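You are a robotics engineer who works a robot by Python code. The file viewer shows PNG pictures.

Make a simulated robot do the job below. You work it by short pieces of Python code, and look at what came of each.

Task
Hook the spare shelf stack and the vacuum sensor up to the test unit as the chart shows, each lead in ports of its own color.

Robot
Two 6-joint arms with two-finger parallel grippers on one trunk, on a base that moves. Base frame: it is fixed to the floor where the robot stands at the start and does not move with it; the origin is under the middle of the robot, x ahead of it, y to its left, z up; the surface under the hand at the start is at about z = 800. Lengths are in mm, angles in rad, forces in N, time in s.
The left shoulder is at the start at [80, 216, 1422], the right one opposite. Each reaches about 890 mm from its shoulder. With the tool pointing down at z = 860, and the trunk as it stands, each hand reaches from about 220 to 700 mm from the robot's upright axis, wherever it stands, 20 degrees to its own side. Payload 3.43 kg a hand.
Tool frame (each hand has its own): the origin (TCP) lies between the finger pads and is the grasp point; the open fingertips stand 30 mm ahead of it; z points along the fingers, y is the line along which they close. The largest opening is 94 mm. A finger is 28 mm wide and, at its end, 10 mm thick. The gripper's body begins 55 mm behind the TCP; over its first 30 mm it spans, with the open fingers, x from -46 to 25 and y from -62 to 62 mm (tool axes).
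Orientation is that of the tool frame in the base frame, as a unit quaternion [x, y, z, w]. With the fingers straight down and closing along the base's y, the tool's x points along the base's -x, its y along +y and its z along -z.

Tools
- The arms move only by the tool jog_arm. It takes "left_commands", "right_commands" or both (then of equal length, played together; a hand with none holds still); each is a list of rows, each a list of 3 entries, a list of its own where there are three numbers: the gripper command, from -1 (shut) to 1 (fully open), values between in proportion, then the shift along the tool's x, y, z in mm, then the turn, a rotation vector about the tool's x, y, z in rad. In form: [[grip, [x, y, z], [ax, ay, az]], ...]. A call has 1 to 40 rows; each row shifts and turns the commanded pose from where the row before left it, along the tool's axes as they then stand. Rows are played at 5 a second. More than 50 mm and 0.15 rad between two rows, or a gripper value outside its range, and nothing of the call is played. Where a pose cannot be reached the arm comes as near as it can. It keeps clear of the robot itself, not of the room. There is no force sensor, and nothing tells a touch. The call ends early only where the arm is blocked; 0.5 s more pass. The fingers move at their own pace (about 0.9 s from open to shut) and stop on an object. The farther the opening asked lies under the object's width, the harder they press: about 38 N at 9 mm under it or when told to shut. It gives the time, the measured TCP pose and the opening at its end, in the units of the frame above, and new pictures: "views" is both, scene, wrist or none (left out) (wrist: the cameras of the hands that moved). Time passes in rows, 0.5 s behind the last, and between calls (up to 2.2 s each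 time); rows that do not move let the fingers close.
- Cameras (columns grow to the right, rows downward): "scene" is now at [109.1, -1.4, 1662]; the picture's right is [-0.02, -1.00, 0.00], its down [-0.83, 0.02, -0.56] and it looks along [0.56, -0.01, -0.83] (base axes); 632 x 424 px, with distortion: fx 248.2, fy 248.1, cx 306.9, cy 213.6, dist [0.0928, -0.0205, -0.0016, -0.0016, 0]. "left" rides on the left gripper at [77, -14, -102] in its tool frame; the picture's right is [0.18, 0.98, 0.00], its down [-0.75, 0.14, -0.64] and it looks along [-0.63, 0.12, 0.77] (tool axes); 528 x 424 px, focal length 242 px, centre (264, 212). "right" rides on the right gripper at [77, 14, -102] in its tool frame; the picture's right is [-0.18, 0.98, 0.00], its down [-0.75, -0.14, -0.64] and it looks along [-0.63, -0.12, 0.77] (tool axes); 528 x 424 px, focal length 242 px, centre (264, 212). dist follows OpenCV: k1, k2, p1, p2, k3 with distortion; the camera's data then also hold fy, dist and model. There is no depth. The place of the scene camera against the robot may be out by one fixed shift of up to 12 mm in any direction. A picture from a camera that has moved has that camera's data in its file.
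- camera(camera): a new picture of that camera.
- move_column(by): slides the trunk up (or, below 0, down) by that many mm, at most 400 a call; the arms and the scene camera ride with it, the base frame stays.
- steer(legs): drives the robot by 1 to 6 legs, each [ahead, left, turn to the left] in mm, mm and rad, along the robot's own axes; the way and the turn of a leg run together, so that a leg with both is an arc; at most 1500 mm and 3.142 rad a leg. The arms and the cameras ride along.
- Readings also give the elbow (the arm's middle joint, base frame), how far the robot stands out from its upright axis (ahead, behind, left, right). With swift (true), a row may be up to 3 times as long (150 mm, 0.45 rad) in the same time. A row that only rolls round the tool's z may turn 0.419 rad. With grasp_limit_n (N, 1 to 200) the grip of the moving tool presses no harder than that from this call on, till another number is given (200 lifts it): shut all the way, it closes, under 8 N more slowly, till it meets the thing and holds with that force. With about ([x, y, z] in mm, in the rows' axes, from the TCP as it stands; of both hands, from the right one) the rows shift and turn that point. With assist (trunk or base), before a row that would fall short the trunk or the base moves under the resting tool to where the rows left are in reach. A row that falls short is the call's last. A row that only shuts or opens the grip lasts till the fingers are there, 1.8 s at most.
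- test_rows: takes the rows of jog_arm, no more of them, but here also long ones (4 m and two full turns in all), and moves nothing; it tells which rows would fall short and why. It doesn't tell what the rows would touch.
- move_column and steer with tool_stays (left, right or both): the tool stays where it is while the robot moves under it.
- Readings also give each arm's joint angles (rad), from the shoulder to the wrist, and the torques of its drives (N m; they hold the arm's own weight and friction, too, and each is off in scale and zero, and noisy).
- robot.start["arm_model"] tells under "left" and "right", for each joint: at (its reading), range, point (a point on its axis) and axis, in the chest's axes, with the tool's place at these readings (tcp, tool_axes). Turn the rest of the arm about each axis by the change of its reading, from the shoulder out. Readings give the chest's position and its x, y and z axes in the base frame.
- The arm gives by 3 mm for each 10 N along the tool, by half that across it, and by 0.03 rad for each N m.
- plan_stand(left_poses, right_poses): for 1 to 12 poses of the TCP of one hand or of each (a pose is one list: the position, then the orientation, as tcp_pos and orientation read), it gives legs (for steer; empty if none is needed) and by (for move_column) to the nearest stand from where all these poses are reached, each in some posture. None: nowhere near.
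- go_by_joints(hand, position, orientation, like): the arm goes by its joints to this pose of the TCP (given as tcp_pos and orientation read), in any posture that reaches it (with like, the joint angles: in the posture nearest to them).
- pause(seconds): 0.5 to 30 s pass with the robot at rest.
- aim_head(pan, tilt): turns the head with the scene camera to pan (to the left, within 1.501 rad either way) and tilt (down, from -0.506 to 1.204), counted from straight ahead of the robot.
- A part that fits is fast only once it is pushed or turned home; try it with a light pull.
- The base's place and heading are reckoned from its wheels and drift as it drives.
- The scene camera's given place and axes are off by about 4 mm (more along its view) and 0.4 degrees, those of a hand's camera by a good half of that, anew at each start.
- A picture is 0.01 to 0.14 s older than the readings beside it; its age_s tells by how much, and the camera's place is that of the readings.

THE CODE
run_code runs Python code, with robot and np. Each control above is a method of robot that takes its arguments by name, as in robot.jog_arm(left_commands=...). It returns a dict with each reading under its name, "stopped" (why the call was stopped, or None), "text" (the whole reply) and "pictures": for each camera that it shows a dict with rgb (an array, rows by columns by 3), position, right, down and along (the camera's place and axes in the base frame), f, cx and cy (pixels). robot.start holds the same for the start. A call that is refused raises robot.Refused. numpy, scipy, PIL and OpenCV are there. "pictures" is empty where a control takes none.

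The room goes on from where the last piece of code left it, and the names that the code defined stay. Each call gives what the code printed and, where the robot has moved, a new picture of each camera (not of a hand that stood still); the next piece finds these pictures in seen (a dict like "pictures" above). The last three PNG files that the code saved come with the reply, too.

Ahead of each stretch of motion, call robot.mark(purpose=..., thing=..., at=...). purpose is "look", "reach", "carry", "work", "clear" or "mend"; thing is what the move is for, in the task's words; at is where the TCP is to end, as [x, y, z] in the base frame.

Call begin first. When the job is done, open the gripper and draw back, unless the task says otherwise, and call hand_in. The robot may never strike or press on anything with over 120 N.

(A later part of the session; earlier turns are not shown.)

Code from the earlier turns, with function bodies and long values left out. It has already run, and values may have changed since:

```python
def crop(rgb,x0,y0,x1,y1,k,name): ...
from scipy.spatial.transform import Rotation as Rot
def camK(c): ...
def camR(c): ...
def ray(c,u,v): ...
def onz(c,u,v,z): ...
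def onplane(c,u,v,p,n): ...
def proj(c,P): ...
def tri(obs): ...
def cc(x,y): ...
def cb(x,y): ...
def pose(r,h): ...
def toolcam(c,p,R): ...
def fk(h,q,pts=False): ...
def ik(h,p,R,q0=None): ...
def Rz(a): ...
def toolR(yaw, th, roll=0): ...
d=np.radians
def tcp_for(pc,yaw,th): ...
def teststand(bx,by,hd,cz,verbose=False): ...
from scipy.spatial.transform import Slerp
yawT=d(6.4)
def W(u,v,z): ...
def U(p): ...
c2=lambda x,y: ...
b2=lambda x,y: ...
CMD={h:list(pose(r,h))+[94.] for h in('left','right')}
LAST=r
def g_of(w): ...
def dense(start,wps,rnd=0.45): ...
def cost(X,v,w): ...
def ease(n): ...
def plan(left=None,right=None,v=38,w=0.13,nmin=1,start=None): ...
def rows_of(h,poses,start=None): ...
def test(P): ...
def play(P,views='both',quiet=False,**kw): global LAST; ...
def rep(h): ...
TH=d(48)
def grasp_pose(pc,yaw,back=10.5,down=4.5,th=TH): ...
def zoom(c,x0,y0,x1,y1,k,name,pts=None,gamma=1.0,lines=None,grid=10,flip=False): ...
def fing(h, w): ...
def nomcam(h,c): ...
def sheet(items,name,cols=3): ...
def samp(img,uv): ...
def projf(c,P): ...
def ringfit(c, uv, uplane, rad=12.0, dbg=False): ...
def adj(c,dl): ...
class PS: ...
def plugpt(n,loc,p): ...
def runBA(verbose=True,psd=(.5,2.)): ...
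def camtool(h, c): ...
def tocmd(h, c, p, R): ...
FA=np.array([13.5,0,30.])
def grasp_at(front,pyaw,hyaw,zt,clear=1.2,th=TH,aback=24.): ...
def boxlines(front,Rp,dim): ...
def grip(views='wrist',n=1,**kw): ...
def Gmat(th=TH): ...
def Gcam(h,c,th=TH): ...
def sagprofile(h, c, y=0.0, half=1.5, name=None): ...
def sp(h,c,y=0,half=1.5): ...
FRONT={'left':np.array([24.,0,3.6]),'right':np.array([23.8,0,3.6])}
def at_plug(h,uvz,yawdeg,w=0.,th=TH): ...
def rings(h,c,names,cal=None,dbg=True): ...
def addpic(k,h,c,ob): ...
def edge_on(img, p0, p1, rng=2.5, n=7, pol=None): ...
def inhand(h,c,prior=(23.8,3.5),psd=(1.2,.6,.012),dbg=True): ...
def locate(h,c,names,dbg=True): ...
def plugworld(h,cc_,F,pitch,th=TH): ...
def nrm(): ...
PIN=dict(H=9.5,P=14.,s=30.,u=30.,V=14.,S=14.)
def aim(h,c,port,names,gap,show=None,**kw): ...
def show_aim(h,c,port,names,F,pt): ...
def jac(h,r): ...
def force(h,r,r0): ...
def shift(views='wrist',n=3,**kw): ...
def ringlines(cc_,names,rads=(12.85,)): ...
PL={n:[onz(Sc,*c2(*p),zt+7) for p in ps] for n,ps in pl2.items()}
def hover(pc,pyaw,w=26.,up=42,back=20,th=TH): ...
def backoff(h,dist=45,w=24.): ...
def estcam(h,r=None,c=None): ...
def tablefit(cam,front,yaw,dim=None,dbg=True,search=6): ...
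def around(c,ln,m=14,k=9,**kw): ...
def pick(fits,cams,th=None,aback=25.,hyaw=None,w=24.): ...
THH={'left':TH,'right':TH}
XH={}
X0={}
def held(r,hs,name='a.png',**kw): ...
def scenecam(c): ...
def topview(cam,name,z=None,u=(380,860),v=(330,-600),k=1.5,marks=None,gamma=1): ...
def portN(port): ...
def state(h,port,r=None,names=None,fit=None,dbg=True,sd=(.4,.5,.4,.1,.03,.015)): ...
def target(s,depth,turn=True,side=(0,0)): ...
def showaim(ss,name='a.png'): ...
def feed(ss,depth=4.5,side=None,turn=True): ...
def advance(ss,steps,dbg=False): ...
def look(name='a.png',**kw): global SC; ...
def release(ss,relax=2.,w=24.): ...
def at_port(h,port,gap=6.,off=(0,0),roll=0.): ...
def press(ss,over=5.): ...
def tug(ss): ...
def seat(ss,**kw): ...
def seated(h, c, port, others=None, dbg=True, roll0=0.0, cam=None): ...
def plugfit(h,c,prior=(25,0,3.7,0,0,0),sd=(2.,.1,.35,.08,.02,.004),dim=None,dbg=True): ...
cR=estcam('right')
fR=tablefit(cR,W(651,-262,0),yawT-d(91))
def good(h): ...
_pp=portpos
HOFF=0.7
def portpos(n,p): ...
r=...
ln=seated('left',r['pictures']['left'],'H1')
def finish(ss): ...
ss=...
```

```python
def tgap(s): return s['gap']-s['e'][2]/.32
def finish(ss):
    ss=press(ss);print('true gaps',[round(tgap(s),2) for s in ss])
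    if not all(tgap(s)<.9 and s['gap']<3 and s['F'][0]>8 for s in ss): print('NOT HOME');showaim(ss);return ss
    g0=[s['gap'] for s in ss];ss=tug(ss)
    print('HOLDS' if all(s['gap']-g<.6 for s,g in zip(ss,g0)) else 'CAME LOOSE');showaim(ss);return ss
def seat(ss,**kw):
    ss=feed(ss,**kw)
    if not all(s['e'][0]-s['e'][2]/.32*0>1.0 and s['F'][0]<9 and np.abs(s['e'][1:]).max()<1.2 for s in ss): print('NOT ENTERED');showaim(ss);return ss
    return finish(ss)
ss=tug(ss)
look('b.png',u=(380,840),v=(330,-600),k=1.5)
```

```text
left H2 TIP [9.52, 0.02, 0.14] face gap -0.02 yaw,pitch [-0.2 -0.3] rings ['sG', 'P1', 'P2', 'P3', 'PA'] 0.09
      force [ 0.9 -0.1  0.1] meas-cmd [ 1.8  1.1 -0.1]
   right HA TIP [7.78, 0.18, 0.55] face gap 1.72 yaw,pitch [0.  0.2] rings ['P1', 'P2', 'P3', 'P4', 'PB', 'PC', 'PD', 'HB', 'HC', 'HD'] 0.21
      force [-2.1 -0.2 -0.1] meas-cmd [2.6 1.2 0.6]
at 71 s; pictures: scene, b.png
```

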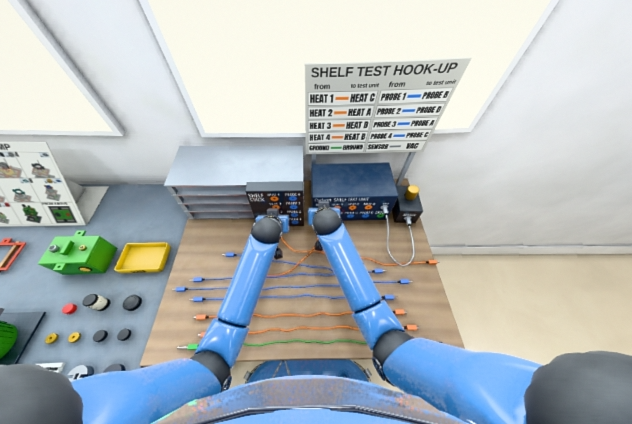

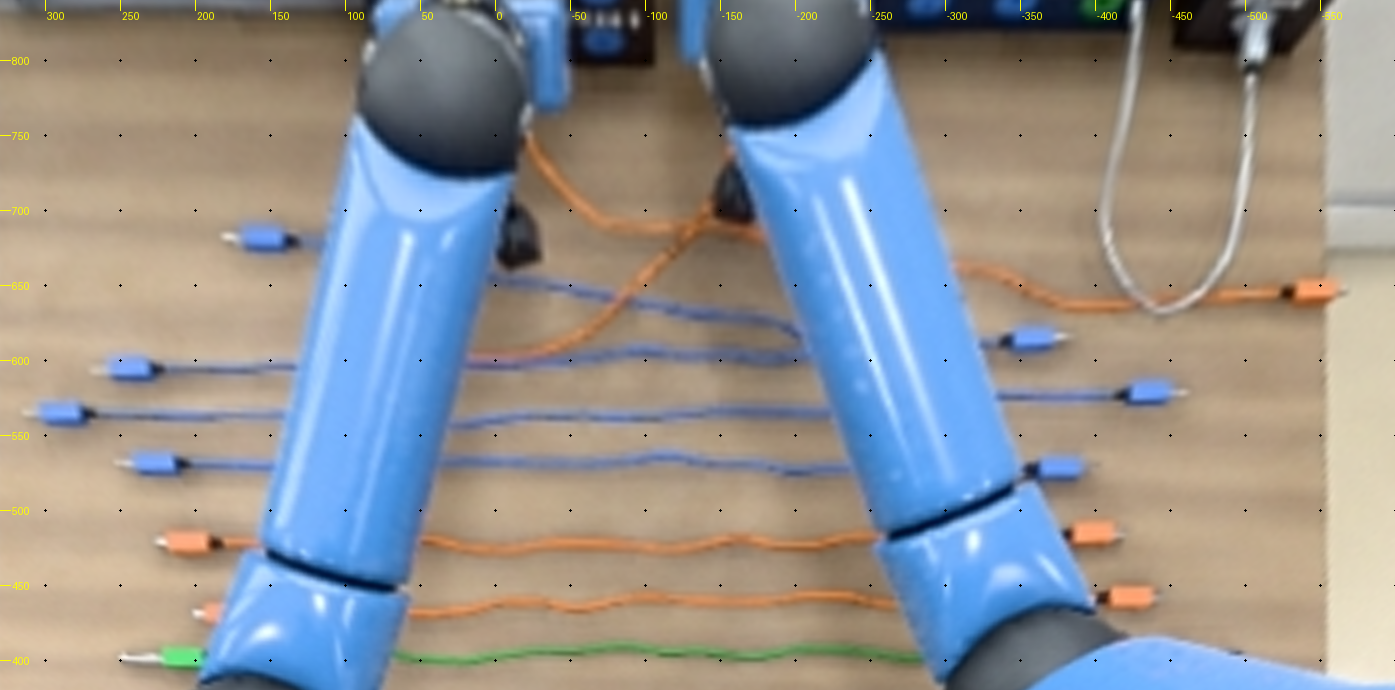

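```python
def letgo(ss,thing,relax=1.8):
    robot.mark(purpose='clear',thing=thing,at=backoff(ss[0]['h'],60)[0].round().tolist())
    r=release(ss,relax);its=[]
    for s in ss:
        c=r['pictures'][s['h']];its.append(around(c,seated(s['h'],c,s['port'],roll0=s.get('roll',0.)),gamma=.8))
    sheet(its,'rel.png',2)
def goto_hover(hs,thing,via=None):
    W_={}
    for h,hv in hs.items():
        b=backoff(h,62);mid=(via or {}).get(h)
        if mid is None:
            pm=.5*(b[0]+hv[0]);pm[2]=max(b[0][2],hv[0][2]+55)
            mid=[(pm,Slerp([0,1],Rot.from_matrix([b[1],hv[1]]))(.5).as_matrix(),hv[2])]
        W_[h]=[b]+mid+[hv]
    P=plan(**W_);test(P)
    robot.mark(purpose='reach',thing=thing,at=list(hs.values())[0][0].round().tolist())
    return play(P)
def findplugs(guess,name='a.png'):
    cams={h:estcam(h,c=robot.camera(camera=h)['pictures'][h]) for h in guess}
    fits={h:tablefit(cams[h],g[0]+Rz(g[1])@[13.4,0,0],g[1]) for h,g in guess.items()}
    sheet([around(cams[h],fits[h][2]) for h in guess],name,2);return fits,cams
letgo(ss,'second orange lead')
G={'left':(PL['b2'][0],yawT+d(91)),'right':(PL['b2'][1],yawT-d(87))}
r=goto_hover({h:hover(*g) for h,g in G.items()},'both plugs of the first blue lead')
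fits,cams=findplugs(G)
look('b.png',u=(380,840),v=(330,-600),k=1.5)
```

```text
H2 seated gap -0.23 roll 1.5 side [0.1 0. ] maxres 3.4
HA seated gap 0.87 roll -4.7 side [0. 0.] maxres 2.5
16 rows: every row is in reach
41 left t 75.2 uvz [595.9 202.9 873.1] meas-cmd [ 1.8  1.3 -2.2] mrad [-4.  -2.5  0.2] w 25.7 tq [0.13, 7.93, -0.2, 5.48, -0.87, 0.26, 0.09] chest 1386.5
41 right t 75.2 uvz [ 611.8 -314.8  875.1] meas-cmd [ 0.6  2.4 -0.2] mrad [-5.5  3.9 -0.3] w 25.8 tq [-0.15, 12.47, 0.03, 6.18, -0.69, -0.22, -0.11] chest 1386.5
plug front [593.2 254.9 806.3] yaw 92.1 res [-0.6 -0.2  0.8 -0.6  0.5 -0.6 -0.9  1.1 -2.3  1.5 -2.5  1.5  0.5  0.2]
plug front [ 614.4 -367.8  806.3] yaw -87.1 res [-0.  -1.   1.2 -1.2  0.3 -0.6 -1.1  0.9 -1.5  1.5 -1.5  1.7  0.5 -0.6]
at 75 s; pictures: scene, right, left, rel.png, a.png, b.png
```

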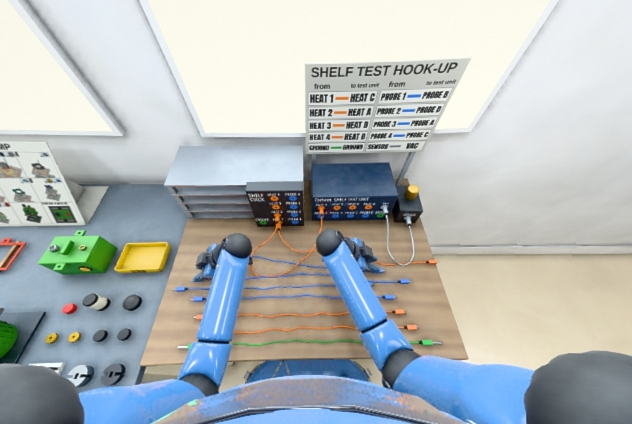

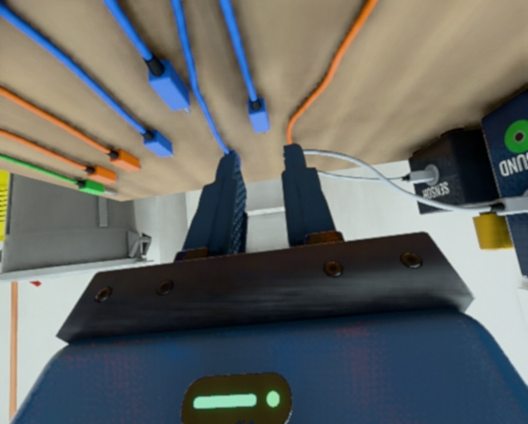

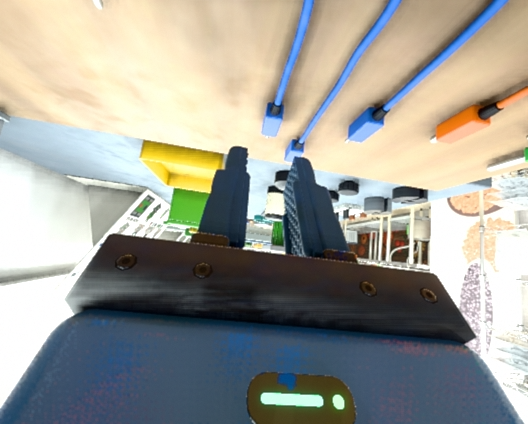

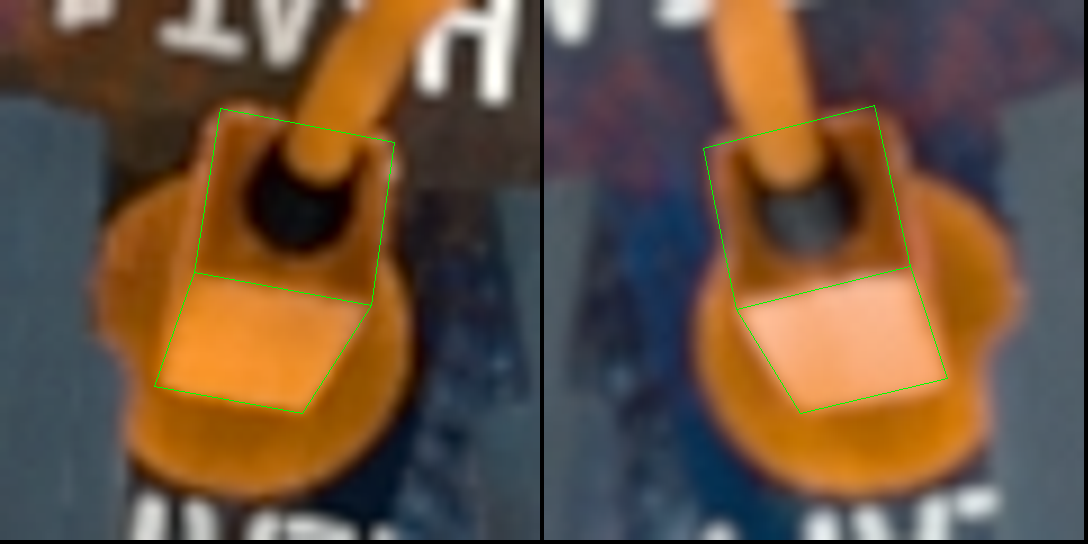

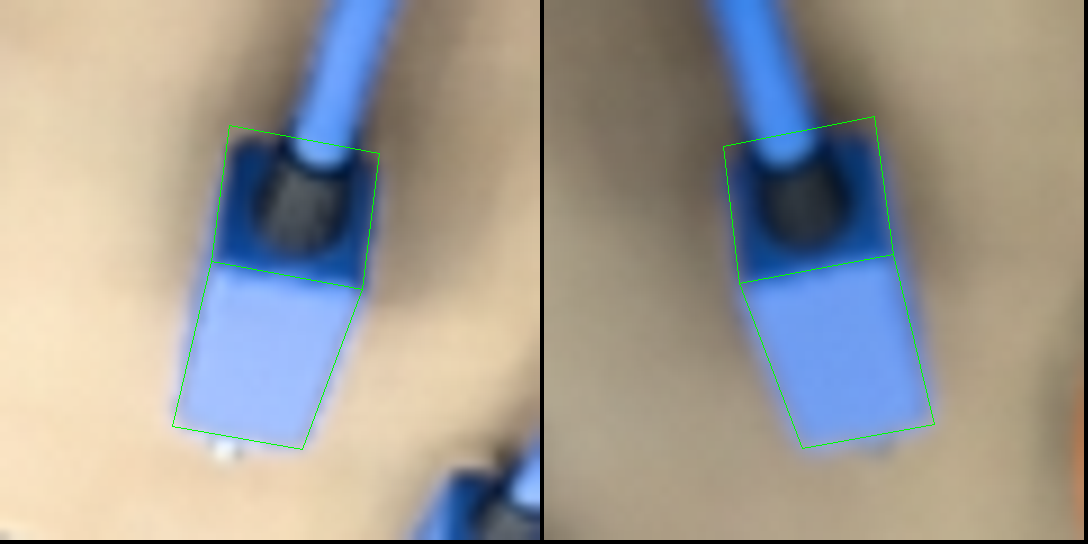

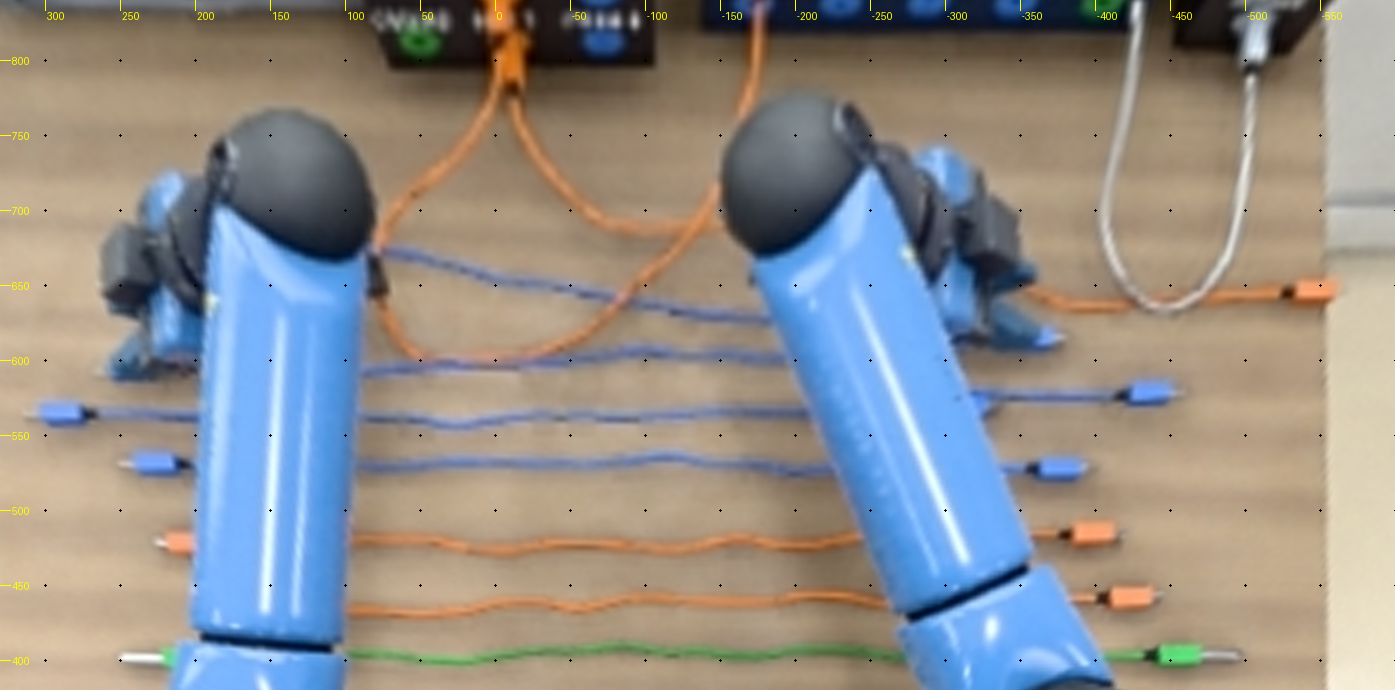

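```python
def wristgap(P):
    return round(min(np.linalg.norm((a[0]-a[1][:,2]*k1)-(b[0]-b[1][:,2]*k2)) for a,b in zip(P['left'],P['right']) for k1 in(70,135,205) for k2 in(70,135,205)))
def settle(P,n=1):
    for h in P: P[h]=P[h]+[P[h][-1]]*n
    return P
def carry(wl,wr,ports,thing,v=36):
    P=settle(plan(left=wl,right=wr,v=v))
    if wl and wr: print('wrist gap',wristgap(P))
    t=robot.test_rows(**{h+'_commands':rows_of(h,P[h]) for h in P})['text'];print(len(list(P.values())[0]),t)
    if 'every row is in reach' not in t or (wl and wr and wristgap(P)<135): return None
    h0=list(ports)[0]
    robot.mark(purpose='carry',thing=thing,at=at_port(h0,ports[h0],-PIN[ports[h0][0]])[0].round().tolist())
    r=play(P);ss=[state(h,p) for h,p in ports.items()];showaim(ss,'b.png');return ss
r=pick(fits,cams,aback=24.5);held(r,['left','right'])
if good('left') and good('right'):
    wl=[at_plug('left',(578,232,850),80),at_plug('left',(600,90,890),25),at_plug('left',(650,-66,882),2),at_port('left','P1',36,(0,8)),at_port('left','P1')]
    wr=[at_plug('right',(597,-352,850),-76),at_plug('right',(612,-290,880),-25),at_plug('right',(670,-232,875),-2),at_port('right','PB',36,(0,7)),at_port('right','PB')]
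    ss=carry(wl,wr,dict(left='P1',right='PB'),'first blue lead to PROBE 1 and PROBE B')
```

```text
42 left t 77.0 uvz [593.2 219.7 834.4] meas-cmd [-0.1  0.4 -0.9] mrad [ 1.2 -0.8  0.5] w 10.9 tq [-0.53, 8.76, -0.17, 5.13, -0.7, 0.18, 0.08] chest 1387.2
42 right t 77.0 uvz [ 613.5 -334.8  834.8] meas-cmd [1.4 0.1 0.5] mrad [-0.9 -1.6  0.1] w 10.9 tq [-0.02, 12.02, 0.15, 5.76, -0.63, -0.36, -0.09] chest 1387.2
left in hand [24.34, -0.02, 3.58] roll,pitch,yaw [-0.2 -1.   0. ] maxres 1.1 grad [98, 102, 86, 43, 34]
right in hand [25.16, 0.06, 3.54] roll,pitch,yaw [-3.2 -0.4 -0.2] maxres 1.4 grad [34, 48, 38, 37, 31]
wrist gap 155
19 every row is in reach
43 left t 81.1 uvz [738.4 -72.8 862.3] meas-cmd [ 1.4  1.4 -1.5] mrad [ 3.2 -0.7  2.6] w 10.9 tq [-0.27, 10.69, -0.04, 6.76, -0.53, 0.79, 0.1] chest 1387.1
43 right t 81.1 uvz [ 760.7 -226.3  865.7] meas-cmd [ 0.6  0.5 -0.4] mrad [-0.6 -0.3 -0.4] w 10.9 tq [-0.18, 13.58, 0.1, 7.26, -0.26, 1.04, -0.04] chest 1387.1
left in hand [24.42, -0.05, 3.66] roll,pitch,yaw [-4.5 -0.3  0.1] maxres 1.0 grad [52, 60, 47, 64, 56]
   left P1 TIP [-5.21, 1.17, -0.62] face gap 19.21 yaw,pitch [0.2 0.6] rings ['sG', 'PA', 'HB'] 0.03
right in hand [25.17, 0.06, 3.39] roll,pitch,yaw [-1.1 -0.1 -0.1] maxres 1.4 grad [39, 57, 48, 36, 32]
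   right PB TIP [-6.4, 0.67, 0.29] face gap 20.4 yaw,pitch [0.2 0.1] rings ['P1', 'PA', 'PC', 'PD', 'uG', 'HD'] 0.13
at 81 s; pictures: scene, right, left, a.png, b.png
```

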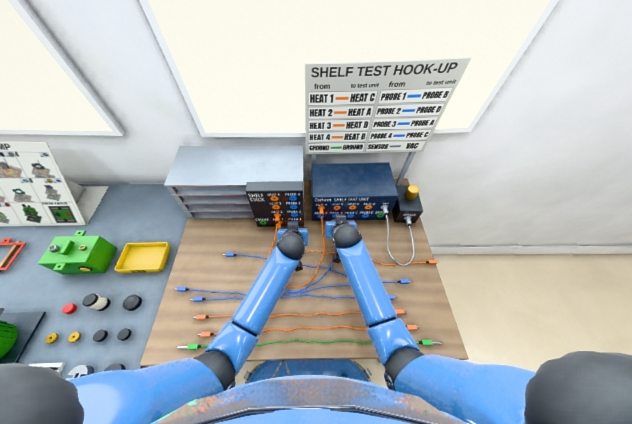

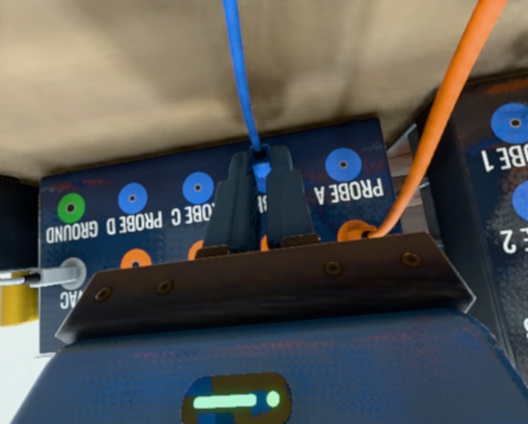

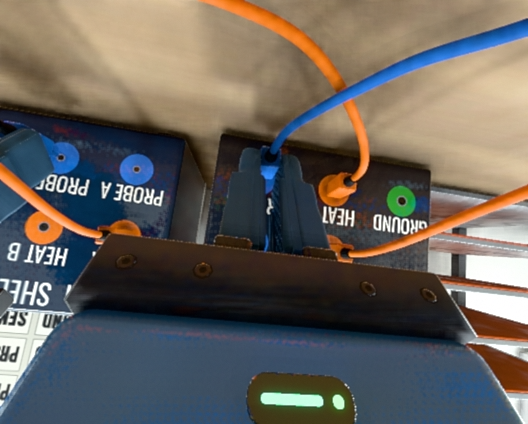

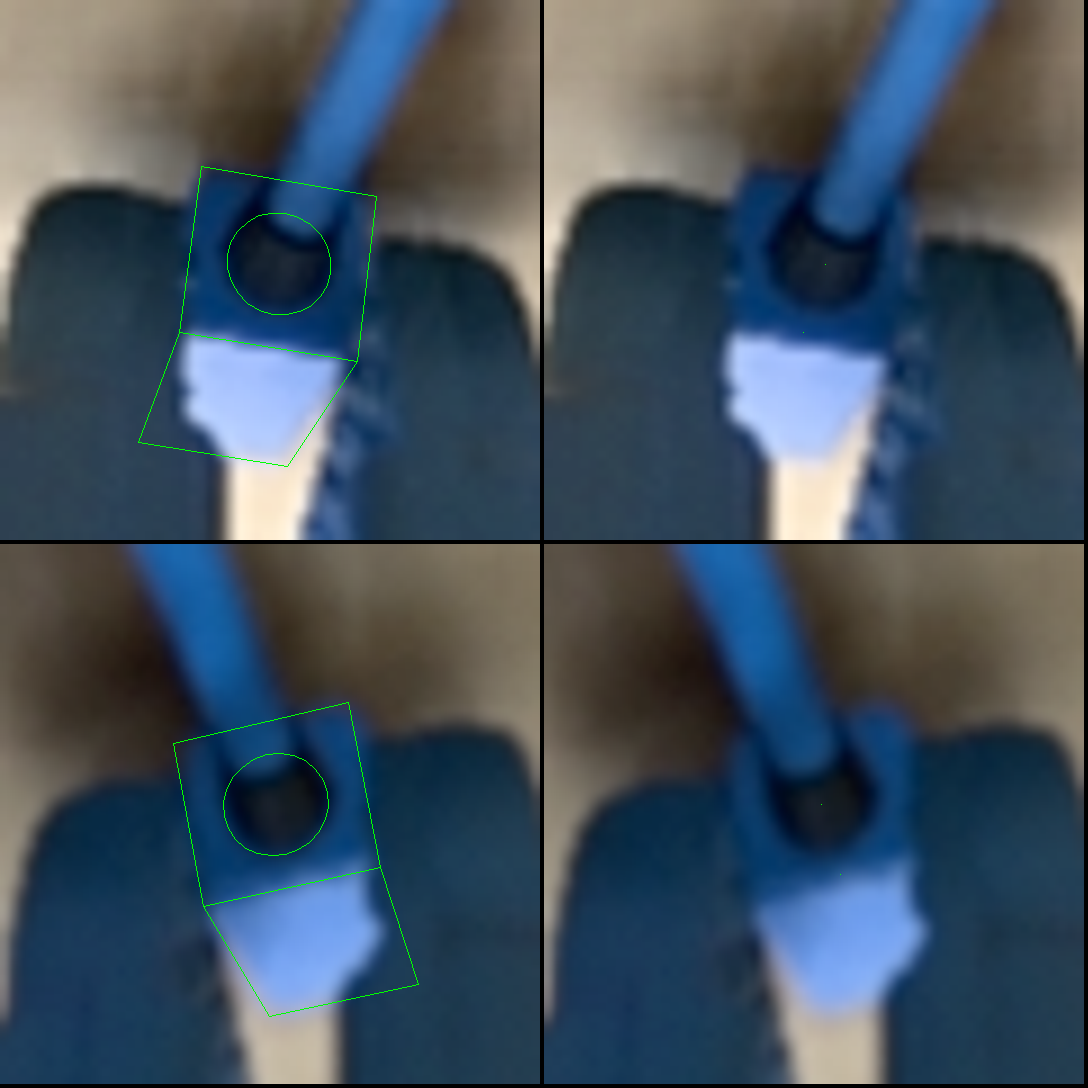

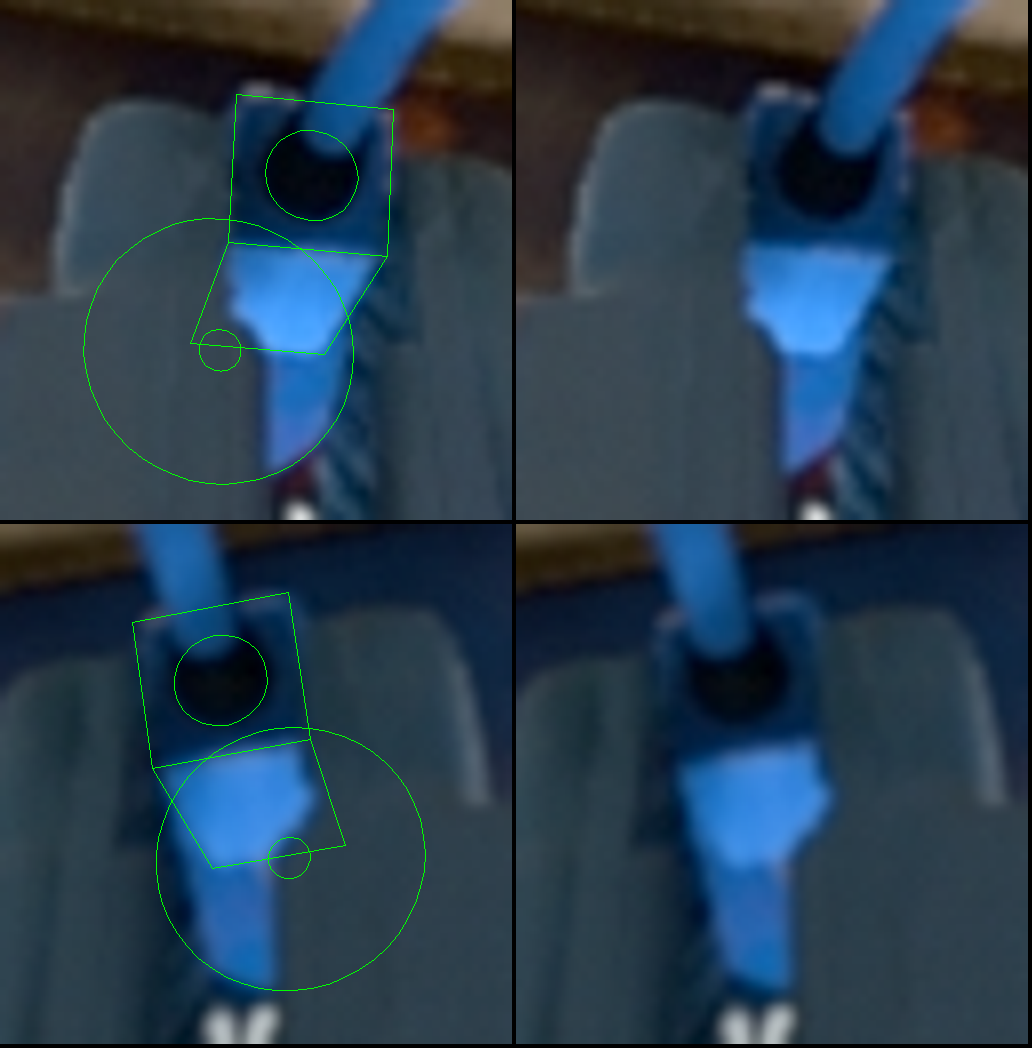

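```python
robot.mark(purpose='work',thing='plug the first blue lead into PROBE 1 and PROBE B',at=target(ss[0],14)[0].round().tolist())
ss=seat(ss,depth=5)
look('b.png',u=(380,840),v=(330,-600),k=1.5)
```

```text
left in hand [24.4, -0.04, 3.64] roll,pitch,yaw [-3.  -0.5  0.1] maxres 1.1 grad [44, 46, 33, 57, 51]
   left P1 TIP [3.2, -0.09, 0.54] face gap 10.8 yaw,pitch [ 0.2 -0.2] rings ['sG', 'PA', 'HB'] 0.07
      force [ 6.  -0.6 -2.8]
right in hand [25.2, 0.05, 3.51] roll,pitch,yaw [-0.5  0.1 -0.1] maxres 1.4 grad [36, 54, 48, 36, 34]
   right PB TIP [2.83, 0.23, 0.78] face gap 11.17 yaw,pitch [0.1 0.2] rings ['PA', 'PC', 'PD', 'uG', 'HD'] 0.06
      force [ 8.8  0.6 -3. ]
   left P1 TIP [12.69, 0.07, 0.42] face gap 1.3 yaw,pitch [ 0.  -0.9] rings ['sG', 'PA'] 0.06
      force [13.8 -0.  -3.3] meas-cmd [-3.5  0.6 -0.3]
   right PB TIP [11.99, 0.15, 0.69] face gap 2.01 yaw,pitch [ 0.2 -0.1] rings ['PA', 'PC', 'PD', 'uG'] 0.03
      force [16.7  1.9 -3.7] meas-cmd [-5.2  1.6  1.5]
true gaps [np.float64(0.01), np.float64(-0.14)]
   left P1 TIP [12.61, 0.01, 0.43] face gap 1.39 yaw,pitch [ 0.1 -0.7] rings ['sG', 'PA'] 0.03
      force [ 3.  -0.2 -1.1] meas-cmd [ 3.5  0.5 -0.5]
   right PB TIP [11.98, 0.13, 0.71] face gap 2.02 yaw,pitch [0.1 0.5] rings ['PA', 'PC', 'PD', 'uG', 'HD'] 0.09
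      force [-1.4  0.2 -0.3] meas-cmd [3.  1.7 1. ]
HOLDS
at 85 s; pictures: scene, right, left, a.png, b.png
```

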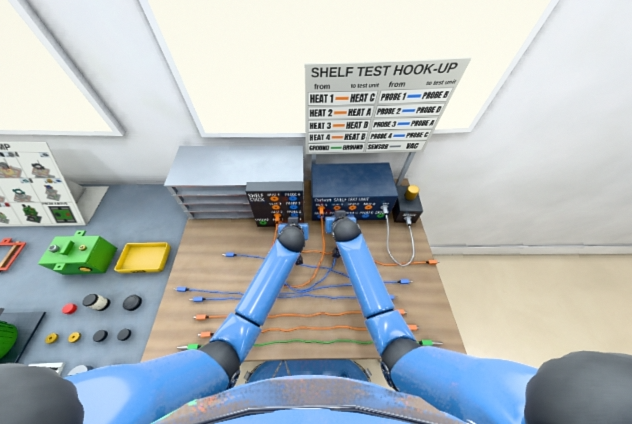

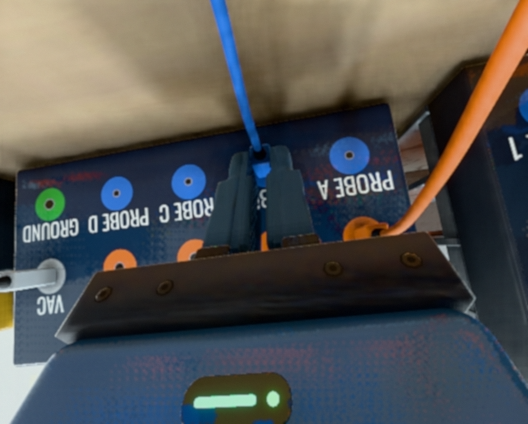

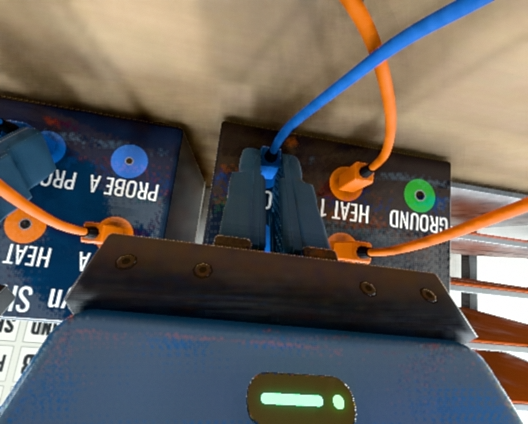

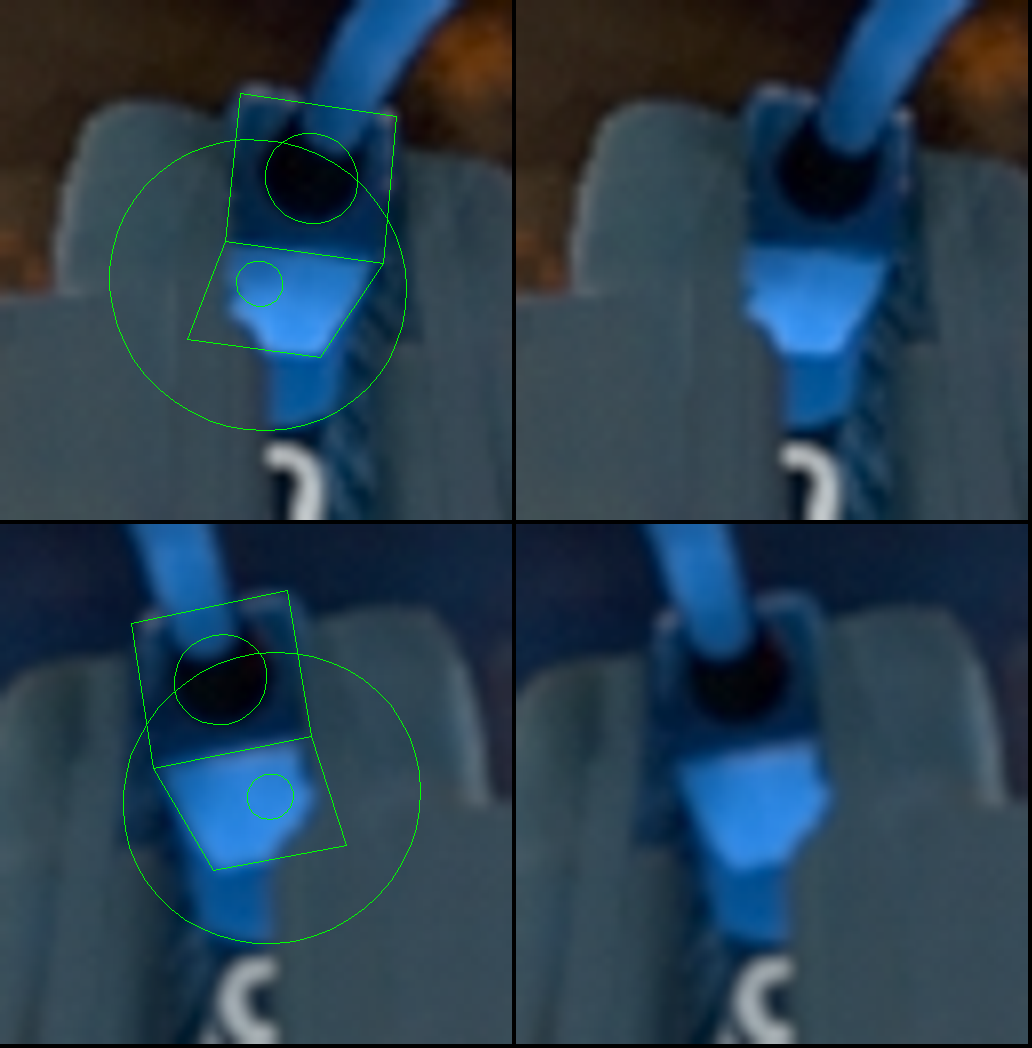

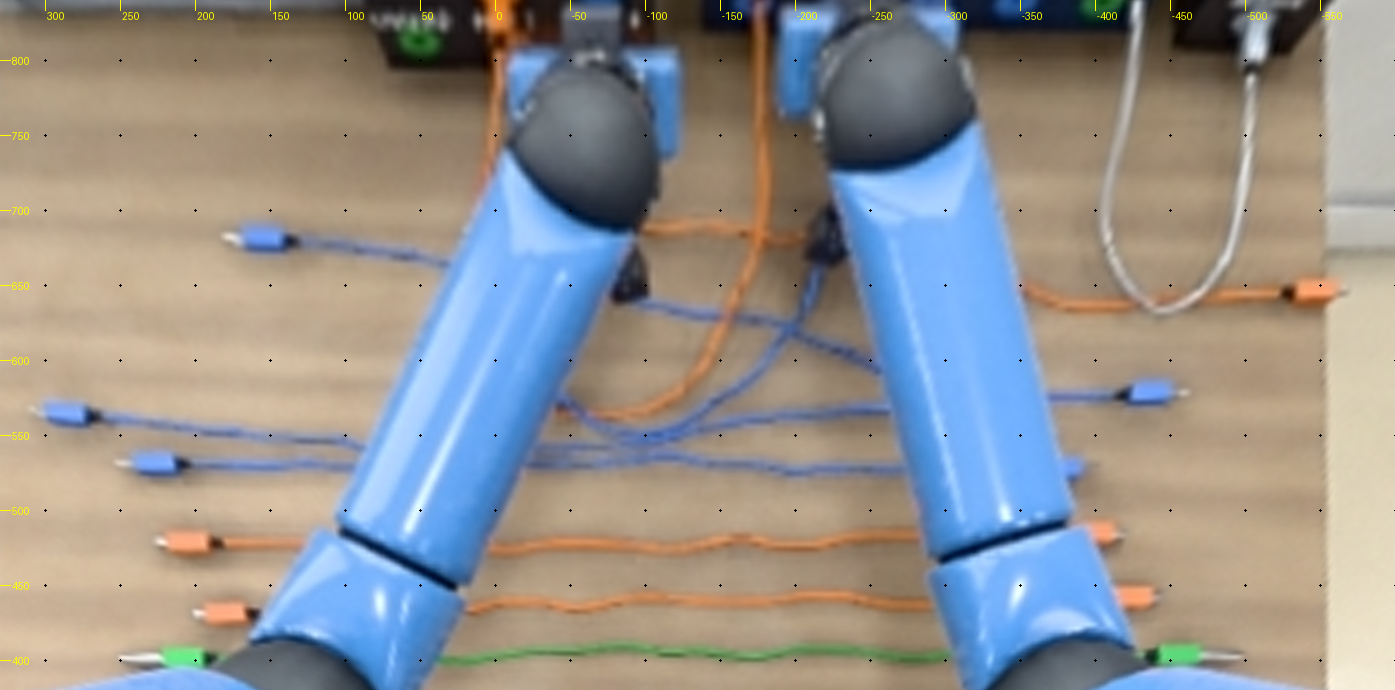

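```python
def held(r,hs,name='a.png'):
    its=[]
    for h in hs:
        c=r['pictures'][h];F,Rp,ln=plugfit(h,c,prior=(26,0,3.25,0,0,0));X0[h]=XH[h].copy();FRONT[h]=F;its+= [around(c,ln,gamma=.8)]
    sheet(its,name,2)
letgo(ss,'first blue lead')
G={'left':(PL['b1'][0],yawT+d(90)),'right':(PL['b1'][1],yawT-d(89))}
hs={'left':hover(*G['left'],th=d(53),up=48,back=14),'right':hover(*G['right'])}
r=goto_hover(hs,'both plugs of the second blue lead',via={'left':[(W(668,-50,962),toolR(yawT+d(15),TH),26),(W(668,85,950),toolR(yawT+d(65),d(52)),26)],'right':[(W(630,-300,930),toolR(yawT-d(42),TH),26)]})
fits,cams=findplugs(G)
look('b.png',u=(380,840),v=(330,-600),k=1.5)
```

```text
P1 seated gap -0.39 roll 3.7 side [-0.1  0. ] maxres 3.3
PB seated gap 0.73 roll -2.8 side [0. 0.] maxres 1.8
16 rows: every row is in reach
48 left t 89.0 uvz [681.7 123.4 880.5] meas-cmd [ 2.3  0.9 -1.6] mrad [1.9 2.9 8.7] w 25.9 tq [-0.39, 12.94, -0.18, 5.86, -0.81, 0.12, 0.03] chest 1386.8
48 right t 89.0 uvz [ 577.2 -392.7  875.9] meas-cmd [0.7 1.1 0.6] mrad [-0.   1.3  0.6] w 25.5 tq [-0.37, 9.81, 0.16, 6.14, -0.81, -0.17, -0.1] chest 1386.8
plug front [679.2 167.  806.3] yaw 87.1 res [-0.9  0.4 -0.3  0.4  0.6  0.4 -2.2  0.5  0.4  0.4 -0.5  1.2 -0.4 -0.5]
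plug front [ 578.3 -445.8  806.3] yaw -86.9 res [ 0.2 -0.7  1.3 -1.3  0.2 -1.  -1.1  0.9 -1.6  2.4 -1.4  0.6  0.7 -0.1]
at 89 s; pictures: scene, right, left, rel.png, a.png, b.png
```

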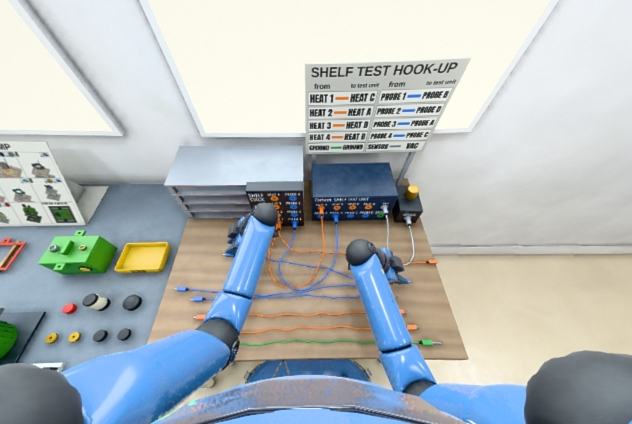

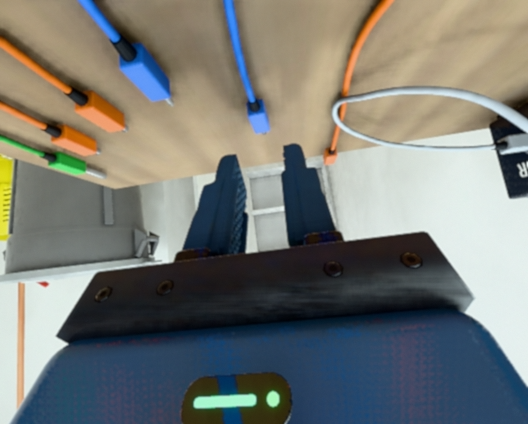

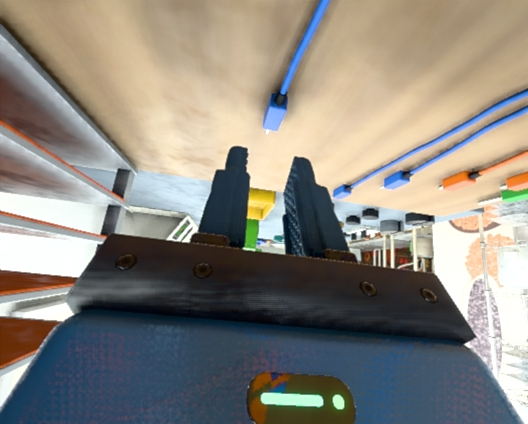

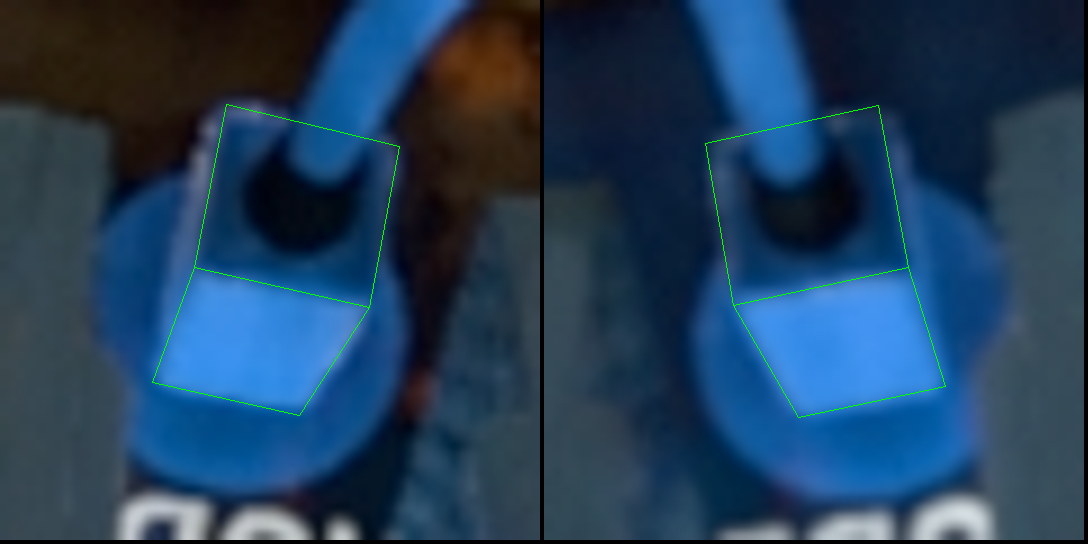

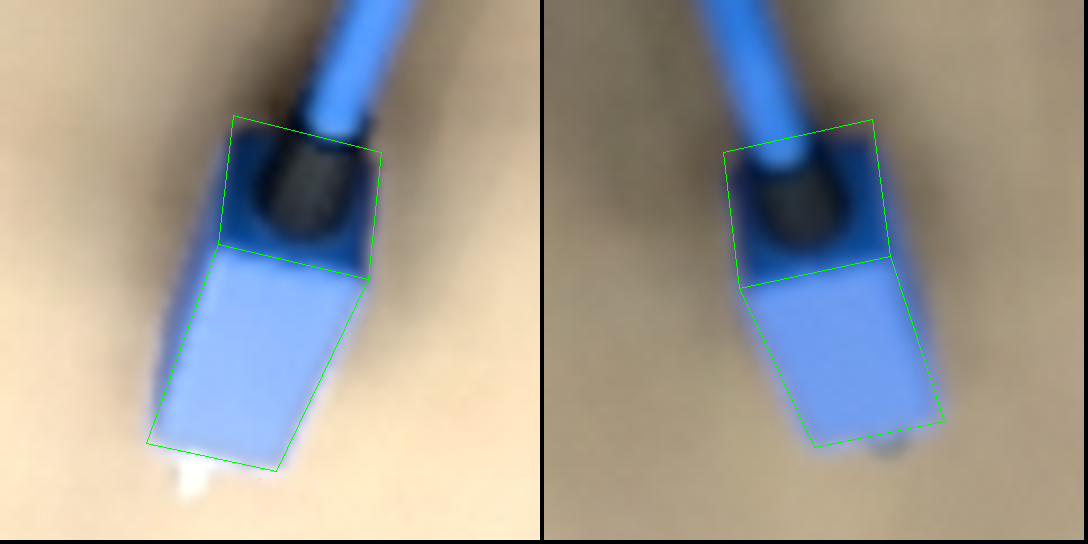

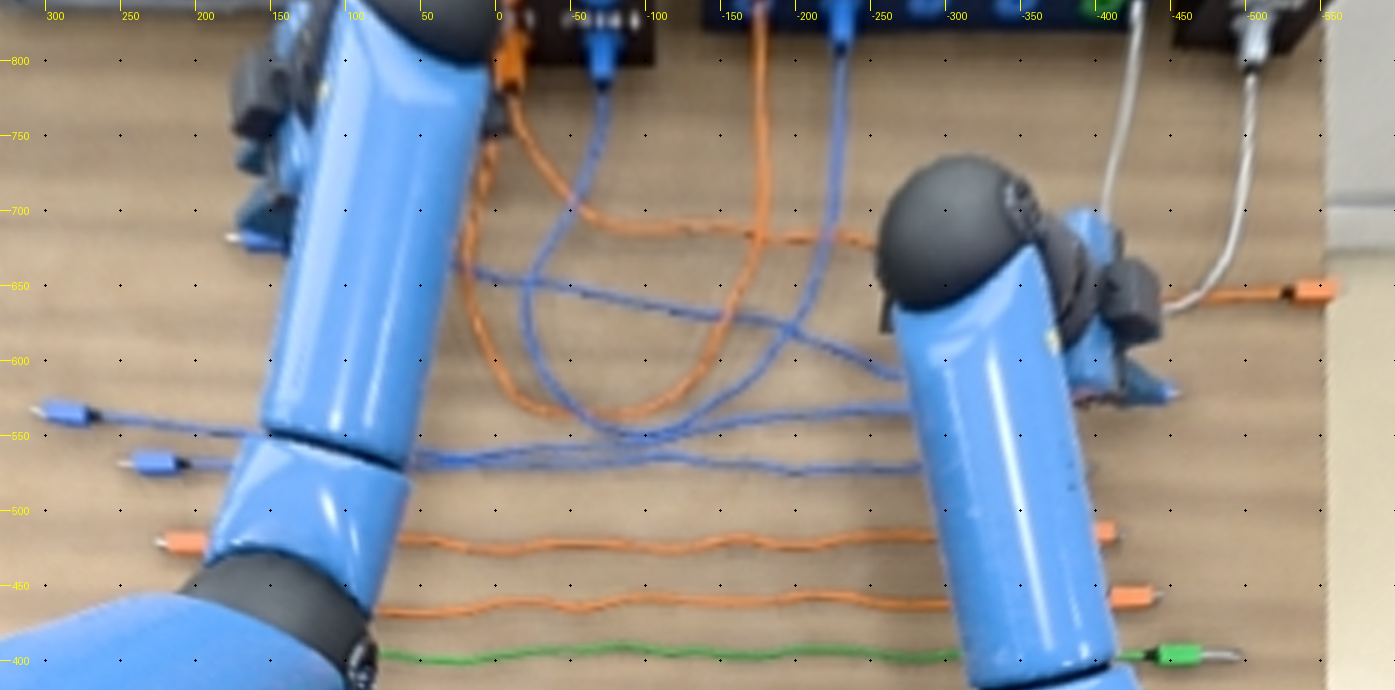

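```python
def at_plug(h,uvz,yawdeg,w=0.):
    y=yawT+d(yawdeg);R=toolR(y,THH[h]);A=W(*uvz)-Rz(y)@FRONT[h];return (A-R@FA,R,w)
r=pick(fits,cams,th={'left':d(53)},aback=25.);held(r,['left','right'])
if good('left') and good('right'):
    wl=[at_plug('left',(655,166,838),90),at_plug('left',(570,160,868),90),at_plug('left',(475,152,895),85)]
    wr=[at_plug('right',(570,-444,842),-88),at_plug('right',(530,-443,872),-90),at_plug('right',(475,-447,895),-85)]
    P=plan(left=wl,right=wr,v=28);test(P)
    print('span',[int(np.linalg.norm((a[0]+a[1]@FA)-(b[0]+b[1]@FA))) for a,b in zip([CMD['left']]+P['left'],[CMD['right']]+P['right'])])
    robot.mark(purpose='carry',thing='second blue lead, drawn out from under the loops',at=wl[-1][0].round().tolist())
    r=play(P);look('b.png',u=(380,840),v=(330,-600),k=1.5)
```

```text
49 left t 91.2 uvz [678.8 135.1 835. ] meas-cmd [ 2.6  1.2 -0.7] mrad [-0.4  0.5  5.8] w 10.5 tq [-0.09, 12.76, -0.17, 5.54, -0.73, 0.1, 0.04] chest 1385.5
49 right t 91.2 uvz [ 577.4 -411.   834.5] meas-cmd [1.7 1.2 0.3] mrad [-4.   7.   3.7] w 10.7 tq [0.0, 8.49, 0.12, 6.02, -0.74, -0.13, -0.06] chest 1385.5
left in hand [26.9, 0.07, 3.59] roll,pitch,yaw [ 0.2 -0.7 -0.1] maxres 2.1 grad [81, 80, 42, 22, 44]
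right in hand [25.76, 0.04, 3.12] roll,pitch,yaw [-3.1 -0.2 -0.1] maxres 1.4 grad [32, 47, 45, 37, 31]
10 rows: left hand would fall short: row 9 (row 9: joint 5 at its end (1 is at the shoulder); short by 9.0 mm and 0.0 rad; the last pose is in reach with the trunk moved by 50.0 mm; with assist the robot looks for a place from which the rows are in reach)
span [572, 570, 565, 559, 555, 552, 550, 548, 547, 546, 546]
50 left t 94.2 uvz [490.6 120.1 915.6] meas-cmd [18.5  2.1 -7.9] mrad [ 1.8 -3.8 13.1] w 10.5 tq [-0.52, 3.51, -0.1, 5.25, -0.74, 0.1, 0.08] chest 1385.5
50 right t 94.2 uvz [ 479.1 -410.9  922.5] meas-cmd [ 7.2  0.5 -0.7] mrad [ 1.1  4.6 -5.1] w 10.7 tq [-0.02, 2.27, 0.03, 6.03, -0.74, -0.01, -0.07] chest 1385.5
at 94 s; pictures: scene, right, left, a.png, b.png
```

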